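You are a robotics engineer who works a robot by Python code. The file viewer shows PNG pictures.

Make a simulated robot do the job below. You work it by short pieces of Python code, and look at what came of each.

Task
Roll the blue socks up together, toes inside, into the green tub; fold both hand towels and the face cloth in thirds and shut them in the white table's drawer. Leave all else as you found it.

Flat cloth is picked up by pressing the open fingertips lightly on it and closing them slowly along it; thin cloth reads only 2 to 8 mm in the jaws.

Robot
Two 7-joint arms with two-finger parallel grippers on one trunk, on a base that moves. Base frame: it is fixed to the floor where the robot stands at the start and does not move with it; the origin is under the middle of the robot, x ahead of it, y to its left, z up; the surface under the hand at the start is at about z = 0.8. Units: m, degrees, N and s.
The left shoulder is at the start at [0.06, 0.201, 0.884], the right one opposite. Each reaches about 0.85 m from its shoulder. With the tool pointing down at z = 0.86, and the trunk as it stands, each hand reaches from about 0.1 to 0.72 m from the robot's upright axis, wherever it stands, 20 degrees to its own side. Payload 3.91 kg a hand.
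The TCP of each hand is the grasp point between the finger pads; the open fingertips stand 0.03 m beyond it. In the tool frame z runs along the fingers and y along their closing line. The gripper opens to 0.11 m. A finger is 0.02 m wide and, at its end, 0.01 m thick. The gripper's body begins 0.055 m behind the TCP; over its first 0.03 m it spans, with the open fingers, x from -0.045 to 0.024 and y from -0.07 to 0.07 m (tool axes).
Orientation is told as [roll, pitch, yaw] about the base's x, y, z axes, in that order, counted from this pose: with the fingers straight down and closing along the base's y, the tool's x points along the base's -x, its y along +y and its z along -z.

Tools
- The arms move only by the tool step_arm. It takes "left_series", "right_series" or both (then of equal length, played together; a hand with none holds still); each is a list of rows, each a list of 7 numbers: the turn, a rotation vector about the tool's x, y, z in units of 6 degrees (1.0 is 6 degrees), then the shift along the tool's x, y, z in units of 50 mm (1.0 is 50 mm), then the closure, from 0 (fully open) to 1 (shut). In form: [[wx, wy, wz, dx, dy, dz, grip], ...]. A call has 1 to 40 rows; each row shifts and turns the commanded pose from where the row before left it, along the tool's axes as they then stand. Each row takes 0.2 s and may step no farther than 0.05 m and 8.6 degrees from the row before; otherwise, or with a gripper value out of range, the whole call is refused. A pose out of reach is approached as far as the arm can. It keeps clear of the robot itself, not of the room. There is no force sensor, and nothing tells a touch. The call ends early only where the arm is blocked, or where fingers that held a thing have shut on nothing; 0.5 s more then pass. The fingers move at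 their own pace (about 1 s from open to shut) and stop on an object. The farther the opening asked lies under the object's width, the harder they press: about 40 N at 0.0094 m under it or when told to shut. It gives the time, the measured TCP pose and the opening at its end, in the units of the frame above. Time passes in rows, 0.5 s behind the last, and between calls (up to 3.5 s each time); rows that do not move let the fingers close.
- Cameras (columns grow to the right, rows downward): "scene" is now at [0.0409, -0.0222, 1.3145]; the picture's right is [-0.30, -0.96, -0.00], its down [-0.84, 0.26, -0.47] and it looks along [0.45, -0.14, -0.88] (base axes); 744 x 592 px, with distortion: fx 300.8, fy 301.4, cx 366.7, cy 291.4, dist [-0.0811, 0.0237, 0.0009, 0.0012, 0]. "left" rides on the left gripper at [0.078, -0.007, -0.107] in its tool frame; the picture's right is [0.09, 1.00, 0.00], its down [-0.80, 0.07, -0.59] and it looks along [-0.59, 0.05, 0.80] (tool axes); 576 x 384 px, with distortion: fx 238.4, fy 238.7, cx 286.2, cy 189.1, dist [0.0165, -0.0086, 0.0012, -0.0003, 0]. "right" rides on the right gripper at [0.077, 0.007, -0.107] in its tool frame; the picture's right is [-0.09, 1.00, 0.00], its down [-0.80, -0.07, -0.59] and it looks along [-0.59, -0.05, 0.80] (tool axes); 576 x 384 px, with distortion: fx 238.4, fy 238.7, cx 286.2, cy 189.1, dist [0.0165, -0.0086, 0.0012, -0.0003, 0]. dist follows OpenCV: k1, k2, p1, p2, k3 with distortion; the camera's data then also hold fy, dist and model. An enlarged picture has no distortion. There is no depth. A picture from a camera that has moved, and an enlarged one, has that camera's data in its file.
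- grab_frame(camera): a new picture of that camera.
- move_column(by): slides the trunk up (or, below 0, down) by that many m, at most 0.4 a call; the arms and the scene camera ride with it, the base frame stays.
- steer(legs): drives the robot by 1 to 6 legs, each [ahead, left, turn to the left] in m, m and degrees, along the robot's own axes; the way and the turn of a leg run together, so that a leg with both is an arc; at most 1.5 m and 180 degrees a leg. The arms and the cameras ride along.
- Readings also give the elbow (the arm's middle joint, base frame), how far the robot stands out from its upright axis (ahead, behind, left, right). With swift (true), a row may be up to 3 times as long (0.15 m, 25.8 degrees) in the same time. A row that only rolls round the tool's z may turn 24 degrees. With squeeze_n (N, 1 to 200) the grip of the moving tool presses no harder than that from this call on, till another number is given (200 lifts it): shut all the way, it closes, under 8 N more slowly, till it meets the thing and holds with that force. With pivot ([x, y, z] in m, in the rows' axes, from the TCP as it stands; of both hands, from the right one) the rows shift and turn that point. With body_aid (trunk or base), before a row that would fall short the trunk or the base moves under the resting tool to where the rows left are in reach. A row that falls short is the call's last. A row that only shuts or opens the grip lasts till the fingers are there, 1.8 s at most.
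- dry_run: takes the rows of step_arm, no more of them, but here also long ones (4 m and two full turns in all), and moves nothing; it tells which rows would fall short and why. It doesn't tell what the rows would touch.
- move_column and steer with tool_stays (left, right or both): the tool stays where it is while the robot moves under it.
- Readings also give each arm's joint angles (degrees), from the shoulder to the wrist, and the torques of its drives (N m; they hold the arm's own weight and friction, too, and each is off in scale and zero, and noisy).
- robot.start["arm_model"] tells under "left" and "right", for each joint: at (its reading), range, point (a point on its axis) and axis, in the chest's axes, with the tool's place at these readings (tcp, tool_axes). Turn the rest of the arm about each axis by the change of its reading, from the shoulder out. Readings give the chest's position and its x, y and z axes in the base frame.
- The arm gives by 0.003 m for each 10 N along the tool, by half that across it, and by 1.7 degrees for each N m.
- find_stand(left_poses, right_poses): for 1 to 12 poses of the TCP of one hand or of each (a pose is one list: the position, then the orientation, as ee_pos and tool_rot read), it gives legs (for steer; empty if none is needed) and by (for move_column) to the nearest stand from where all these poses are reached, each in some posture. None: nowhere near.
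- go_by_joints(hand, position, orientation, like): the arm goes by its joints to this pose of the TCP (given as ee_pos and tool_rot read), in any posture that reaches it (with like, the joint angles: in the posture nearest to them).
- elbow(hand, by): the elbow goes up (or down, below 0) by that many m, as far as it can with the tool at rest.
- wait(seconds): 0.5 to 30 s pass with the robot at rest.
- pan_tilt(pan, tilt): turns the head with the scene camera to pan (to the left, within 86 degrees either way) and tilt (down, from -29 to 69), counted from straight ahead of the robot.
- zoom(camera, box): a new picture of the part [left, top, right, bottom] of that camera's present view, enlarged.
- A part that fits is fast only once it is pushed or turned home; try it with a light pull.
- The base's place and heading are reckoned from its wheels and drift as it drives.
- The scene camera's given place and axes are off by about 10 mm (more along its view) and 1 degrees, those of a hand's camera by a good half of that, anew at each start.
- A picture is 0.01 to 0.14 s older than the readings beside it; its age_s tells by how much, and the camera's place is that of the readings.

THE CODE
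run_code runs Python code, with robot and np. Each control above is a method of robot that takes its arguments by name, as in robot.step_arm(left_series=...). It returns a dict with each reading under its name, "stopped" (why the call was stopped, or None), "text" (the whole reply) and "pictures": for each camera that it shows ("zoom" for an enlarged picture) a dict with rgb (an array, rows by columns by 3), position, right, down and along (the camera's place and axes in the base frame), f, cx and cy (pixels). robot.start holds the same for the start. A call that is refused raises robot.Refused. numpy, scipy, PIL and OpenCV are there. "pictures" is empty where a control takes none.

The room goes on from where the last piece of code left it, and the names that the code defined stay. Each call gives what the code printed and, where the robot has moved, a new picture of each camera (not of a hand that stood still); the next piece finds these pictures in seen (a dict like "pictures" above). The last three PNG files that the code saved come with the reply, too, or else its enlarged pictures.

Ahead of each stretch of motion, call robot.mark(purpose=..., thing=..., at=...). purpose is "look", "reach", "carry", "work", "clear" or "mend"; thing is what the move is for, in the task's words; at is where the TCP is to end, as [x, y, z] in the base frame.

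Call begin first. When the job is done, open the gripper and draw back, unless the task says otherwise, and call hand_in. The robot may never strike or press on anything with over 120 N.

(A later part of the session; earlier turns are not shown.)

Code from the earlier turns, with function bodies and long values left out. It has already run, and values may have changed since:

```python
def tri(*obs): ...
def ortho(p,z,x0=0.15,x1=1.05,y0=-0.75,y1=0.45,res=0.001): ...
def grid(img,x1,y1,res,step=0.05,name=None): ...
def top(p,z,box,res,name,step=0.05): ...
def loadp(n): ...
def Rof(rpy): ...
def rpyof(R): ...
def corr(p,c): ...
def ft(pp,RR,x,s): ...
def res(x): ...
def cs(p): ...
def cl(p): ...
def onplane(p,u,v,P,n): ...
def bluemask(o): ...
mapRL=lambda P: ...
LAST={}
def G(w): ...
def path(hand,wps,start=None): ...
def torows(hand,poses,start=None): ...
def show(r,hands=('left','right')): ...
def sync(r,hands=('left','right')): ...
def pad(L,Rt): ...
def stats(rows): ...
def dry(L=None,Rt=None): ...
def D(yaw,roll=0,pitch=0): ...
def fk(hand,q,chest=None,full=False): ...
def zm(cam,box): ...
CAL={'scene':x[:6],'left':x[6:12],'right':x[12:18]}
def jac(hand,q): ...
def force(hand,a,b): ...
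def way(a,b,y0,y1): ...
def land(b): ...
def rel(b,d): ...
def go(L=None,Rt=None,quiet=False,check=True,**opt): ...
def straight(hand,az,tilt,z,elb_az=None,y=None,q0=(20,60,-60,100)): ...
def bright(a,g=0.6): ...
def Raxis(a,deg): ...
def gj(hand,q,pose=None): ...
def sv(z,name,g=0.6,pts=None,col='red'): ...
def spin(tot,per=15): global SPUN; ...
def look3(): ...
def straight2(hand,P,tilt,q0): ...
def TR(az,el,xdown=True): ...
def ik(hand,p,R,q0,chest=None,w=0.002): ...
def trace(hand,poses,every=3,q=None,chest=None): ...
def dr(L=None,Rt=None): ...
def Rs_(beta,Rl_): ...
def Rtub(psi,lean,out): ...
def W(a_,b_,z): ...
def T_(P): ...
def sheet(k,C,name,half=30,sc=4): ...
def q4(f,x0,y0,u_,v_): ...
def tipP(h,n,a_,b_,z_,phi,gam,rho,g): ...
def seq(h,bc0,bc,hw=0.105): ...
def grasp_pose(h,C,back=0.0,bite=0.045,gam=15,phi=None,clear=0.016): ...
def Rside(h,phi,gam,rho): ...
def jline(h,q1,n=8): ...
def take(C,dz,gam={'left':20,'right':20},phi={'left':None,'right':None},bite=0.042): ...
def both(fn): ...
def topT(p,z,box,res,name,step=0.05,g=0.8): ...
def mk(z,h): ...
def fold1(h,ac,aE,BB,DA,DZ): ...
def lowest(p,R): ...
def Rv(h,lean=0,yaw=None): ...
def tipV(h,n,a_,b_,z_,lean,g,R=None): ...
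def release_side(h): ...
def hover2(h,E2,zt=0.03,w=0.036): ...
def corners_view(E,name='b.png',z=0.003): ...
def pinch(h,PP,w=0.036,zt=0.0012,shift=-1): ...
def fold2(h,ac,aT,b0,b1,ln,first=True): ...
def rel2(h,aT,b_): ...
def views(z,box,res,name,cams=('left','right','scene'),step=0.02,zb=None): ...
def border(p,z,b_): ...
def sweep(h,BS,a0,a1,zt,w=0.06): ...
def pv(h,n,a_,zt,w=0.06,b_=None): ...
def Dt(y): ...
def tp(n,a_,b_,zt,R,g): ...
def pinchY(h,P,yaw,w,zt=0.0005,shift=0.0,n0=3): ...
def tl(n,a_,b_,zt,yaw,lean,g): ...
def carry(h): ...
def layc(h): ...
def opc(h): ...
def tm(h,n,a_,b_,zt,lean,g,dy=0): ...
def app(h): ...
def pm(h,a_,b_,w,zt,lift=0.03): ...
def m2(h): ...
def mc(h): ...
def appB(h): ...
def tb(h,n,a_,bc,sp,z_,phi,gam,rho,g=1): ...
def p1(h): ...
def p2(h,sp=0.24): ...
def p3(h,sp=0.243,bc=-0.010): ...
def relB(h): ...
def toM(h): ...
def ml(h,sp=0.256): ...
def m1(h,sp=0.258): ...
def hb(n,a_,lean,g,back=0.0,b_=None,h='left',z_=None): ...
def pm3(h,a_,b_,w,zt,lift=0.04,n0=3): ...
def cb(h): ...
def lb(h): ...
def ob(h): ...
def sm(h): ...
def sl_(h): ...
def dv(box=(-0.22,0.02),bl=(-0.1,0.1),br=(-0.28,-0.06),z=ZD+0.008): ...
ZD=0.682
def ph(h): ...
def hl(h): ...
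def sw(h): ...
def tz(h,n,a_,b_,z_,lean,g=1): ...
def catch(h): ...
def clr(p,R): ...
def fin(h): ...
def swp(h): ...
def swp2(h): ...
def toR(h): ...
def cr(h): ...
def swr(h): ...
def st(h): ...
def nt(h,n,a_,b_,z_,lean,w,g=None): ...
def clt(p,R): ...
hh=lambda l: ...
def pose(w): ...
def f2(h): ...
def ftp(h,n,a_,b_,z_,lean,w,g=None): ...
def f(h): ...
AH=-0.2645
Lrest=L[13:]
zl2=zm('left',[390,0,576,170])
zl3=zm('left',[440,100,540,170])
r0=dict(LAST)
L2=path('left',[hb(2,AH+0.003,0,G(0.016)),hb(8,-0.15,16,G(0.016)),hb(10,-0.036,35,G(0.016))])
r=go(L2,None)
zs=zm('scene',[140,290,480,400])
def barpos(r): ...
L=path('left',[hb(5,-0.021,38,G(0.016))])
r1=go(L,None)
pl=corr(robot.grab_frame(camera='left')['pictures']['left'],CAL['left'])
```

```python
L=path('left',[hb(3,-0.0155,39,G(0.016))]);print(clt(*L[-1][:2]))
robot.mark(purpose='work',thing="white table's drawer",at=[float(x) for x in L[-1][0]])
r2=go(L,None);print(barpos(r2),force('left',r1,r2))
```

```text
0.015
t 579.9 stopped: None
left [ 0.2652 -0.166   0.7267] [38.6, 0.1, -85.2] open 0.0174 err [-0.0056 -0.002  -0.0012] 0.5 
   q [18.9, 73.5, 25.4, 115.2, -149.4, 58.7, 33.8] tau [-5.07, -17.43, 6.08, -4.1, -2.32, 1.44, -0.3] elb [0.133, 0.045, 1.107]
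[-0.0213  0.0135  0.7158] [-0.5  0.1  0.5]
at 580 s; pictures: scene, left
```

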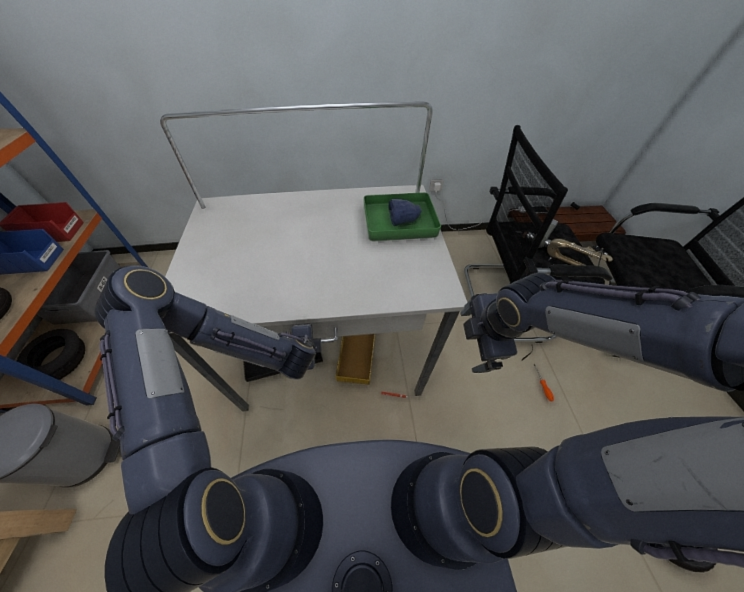

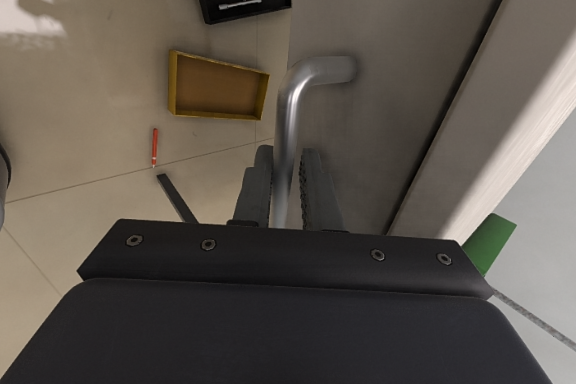

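```python
s_before=seen['scene']['rgb'].copy()
L=path('left',[hb(4,-0.0085,42,G(0.016))]);print(clt(*L[-1][:2]))
robot.mark(purpose='work',thing="white table's drawer",at=[float(x) for x in L[-1][0]])
r3=go(L,None);print(barpos(r3),force('left',r2,r3))
zs=zm('scene',[330,290,480,370]);sv(zs,'s.png',0.7)
```

```text
0.015
t 581.1 stopped: None
left [ 0.2682 -0.166   0.7251] [41.3, -0.3, -85.4] open 0.0179 err [-0.009  -0.0026 -0.0023] 0.8 
   q [19.6, 74.8, 25.1, 115.2, -153.8, 60.5, 35.8] tau [-4.79, -20.3, 7.07, -6.27, -3.26, 2.55, -0.23] elb [0.133, 0.047, 1.098]
[-0.0178  0.0131  0.7146] [-4.3 -1.9 -3.5]
at 581 s; pictures: scene, left, s.png
```

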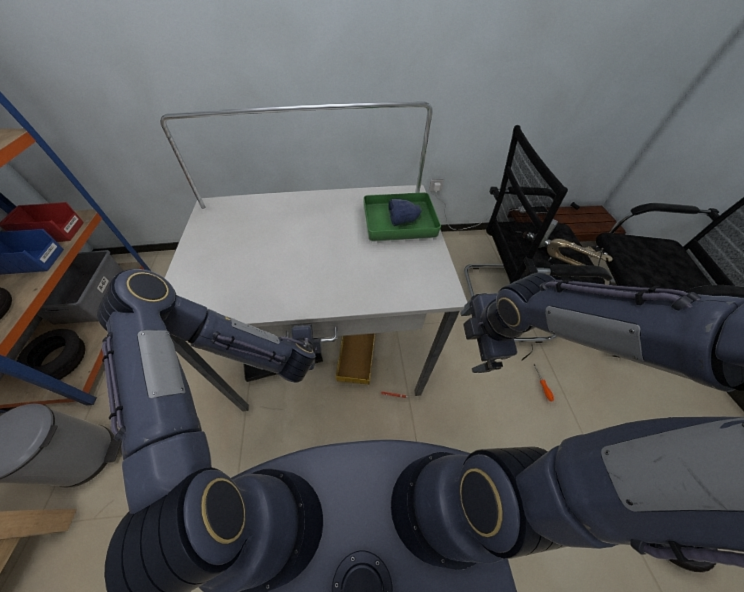

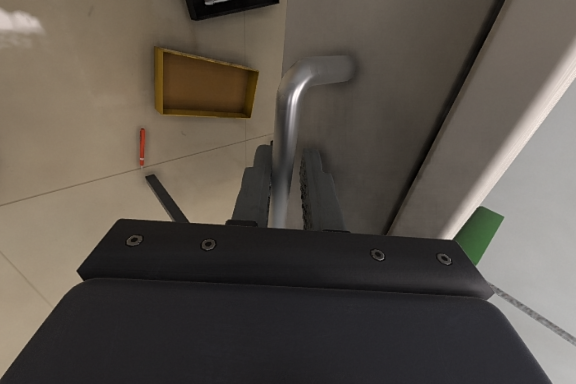

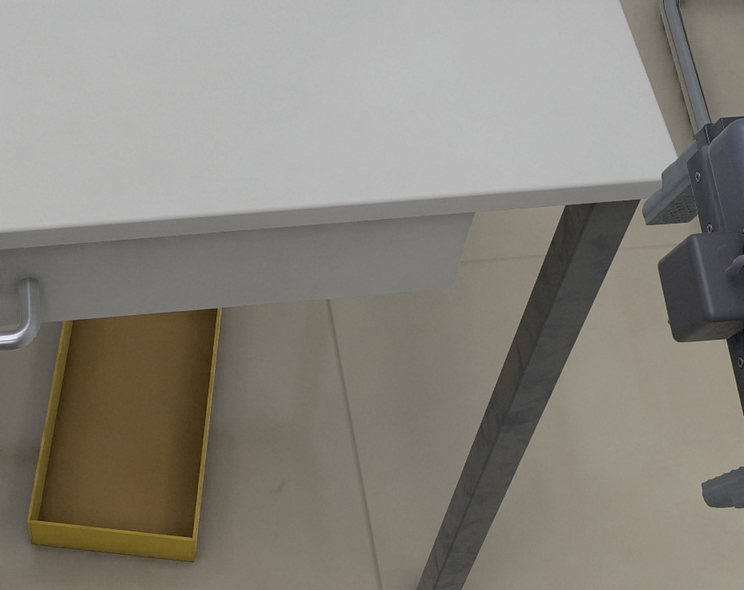

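```python
L=path('left',[hb(3,-0.0235,41,G(0.023)),hb(4,-0.0235,41,G(0.023),back=0.05),tm('left',8,-0.17,0.12,0.09,25,0.0)])
print([clt(p,R) for p,R,g in L])
robot.mark(purpose='clear',thing="white table's drawer",at=[float(x) for x in L[-1][0]])
r=go(L,None)
zs=zm('scene',[140,290,480,400]);sv(zs,'s.png',0.7)
zt=zm('scene',[350,180,455,250]);sv(zt,'t.png',0.6)
```

```text
[0.016, 0.019, 0.022, 0.03, 0.041, 0.056, 0.072, 0.087, 0.103, 0.122, 0.142, 0.164, 0.189, 0.215, 0.242]
t 584.9 stopped: None
left [ 0.1028 -0.0733  0.9154] [25.1, 0.0, -85.5] open 0.11 err [-0.0019 -0.0016  0.0002] 0.1 
   q [33.2, 10.1, 35.8, 146.9, -94.6, 24.5, -4.3] tau [-1.16, -6.52, 1.51, -3.01, -0.25, -0.04, -0.17] elb [-0.124, 0.038, 1.354]
at 585 s; pictures: scene, left, s.png, t.png
```

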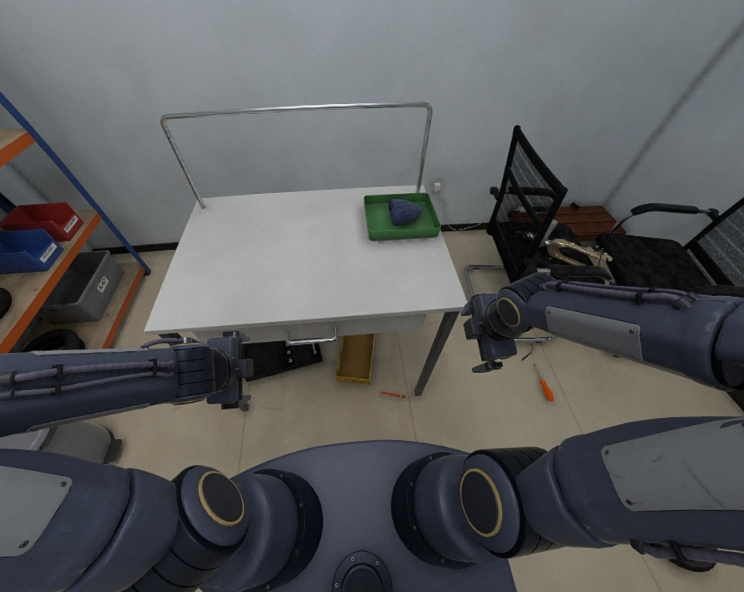

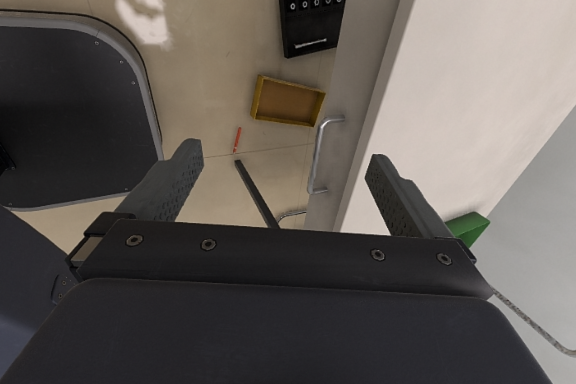

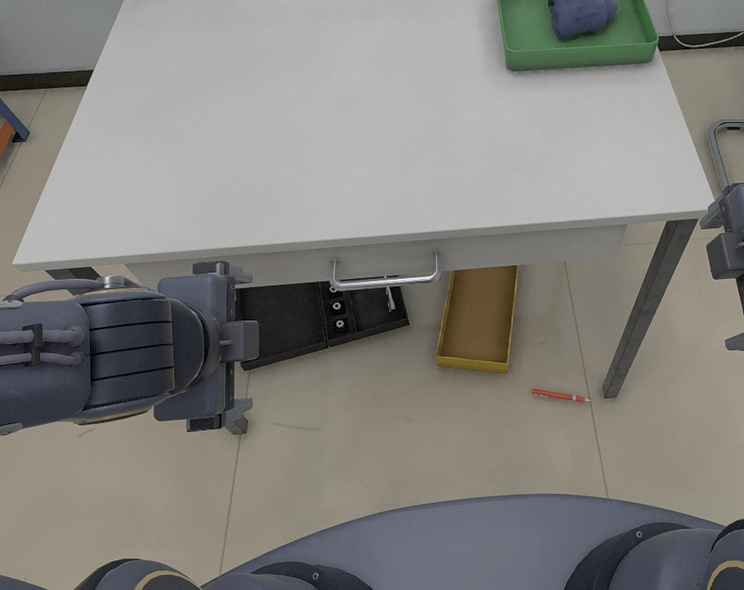

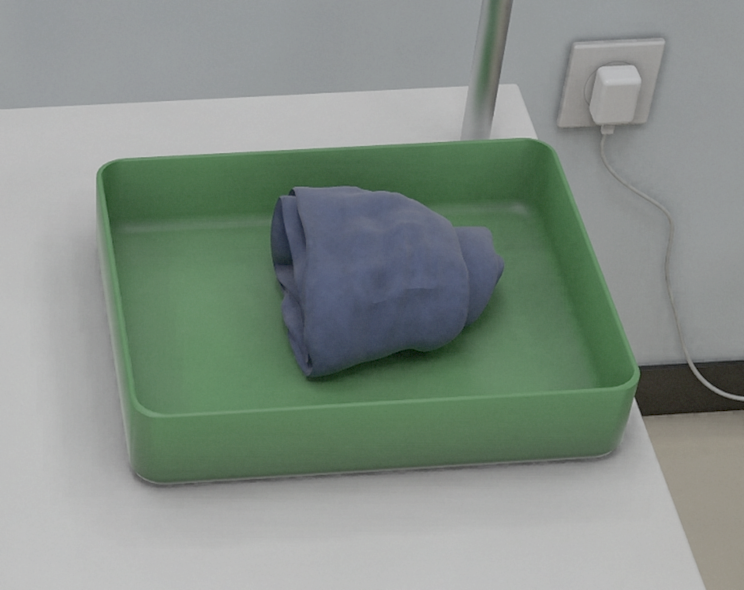

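```python
zs=zm('scene',[330,290,480,370]);sv(zs,'s.png',0.7)
```

```text
at 585 s; pictures: s.png
```

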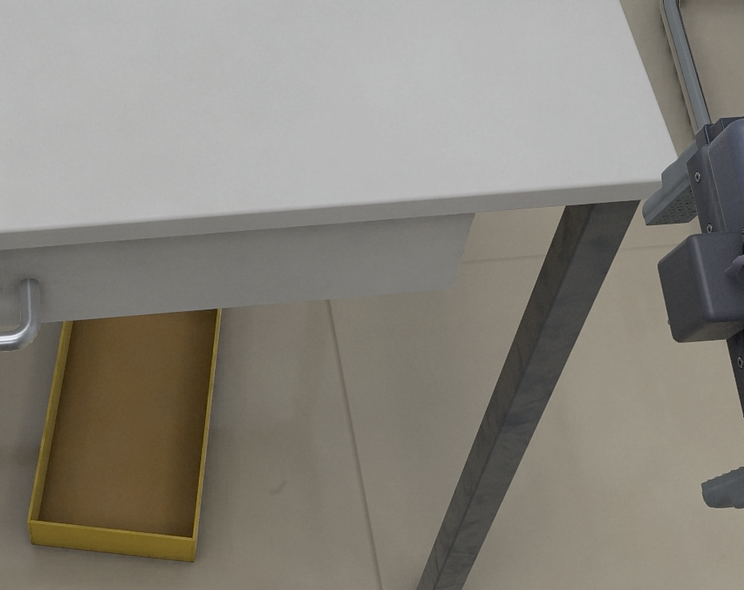

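Request:
hand_in()

```text
Handed in.
```

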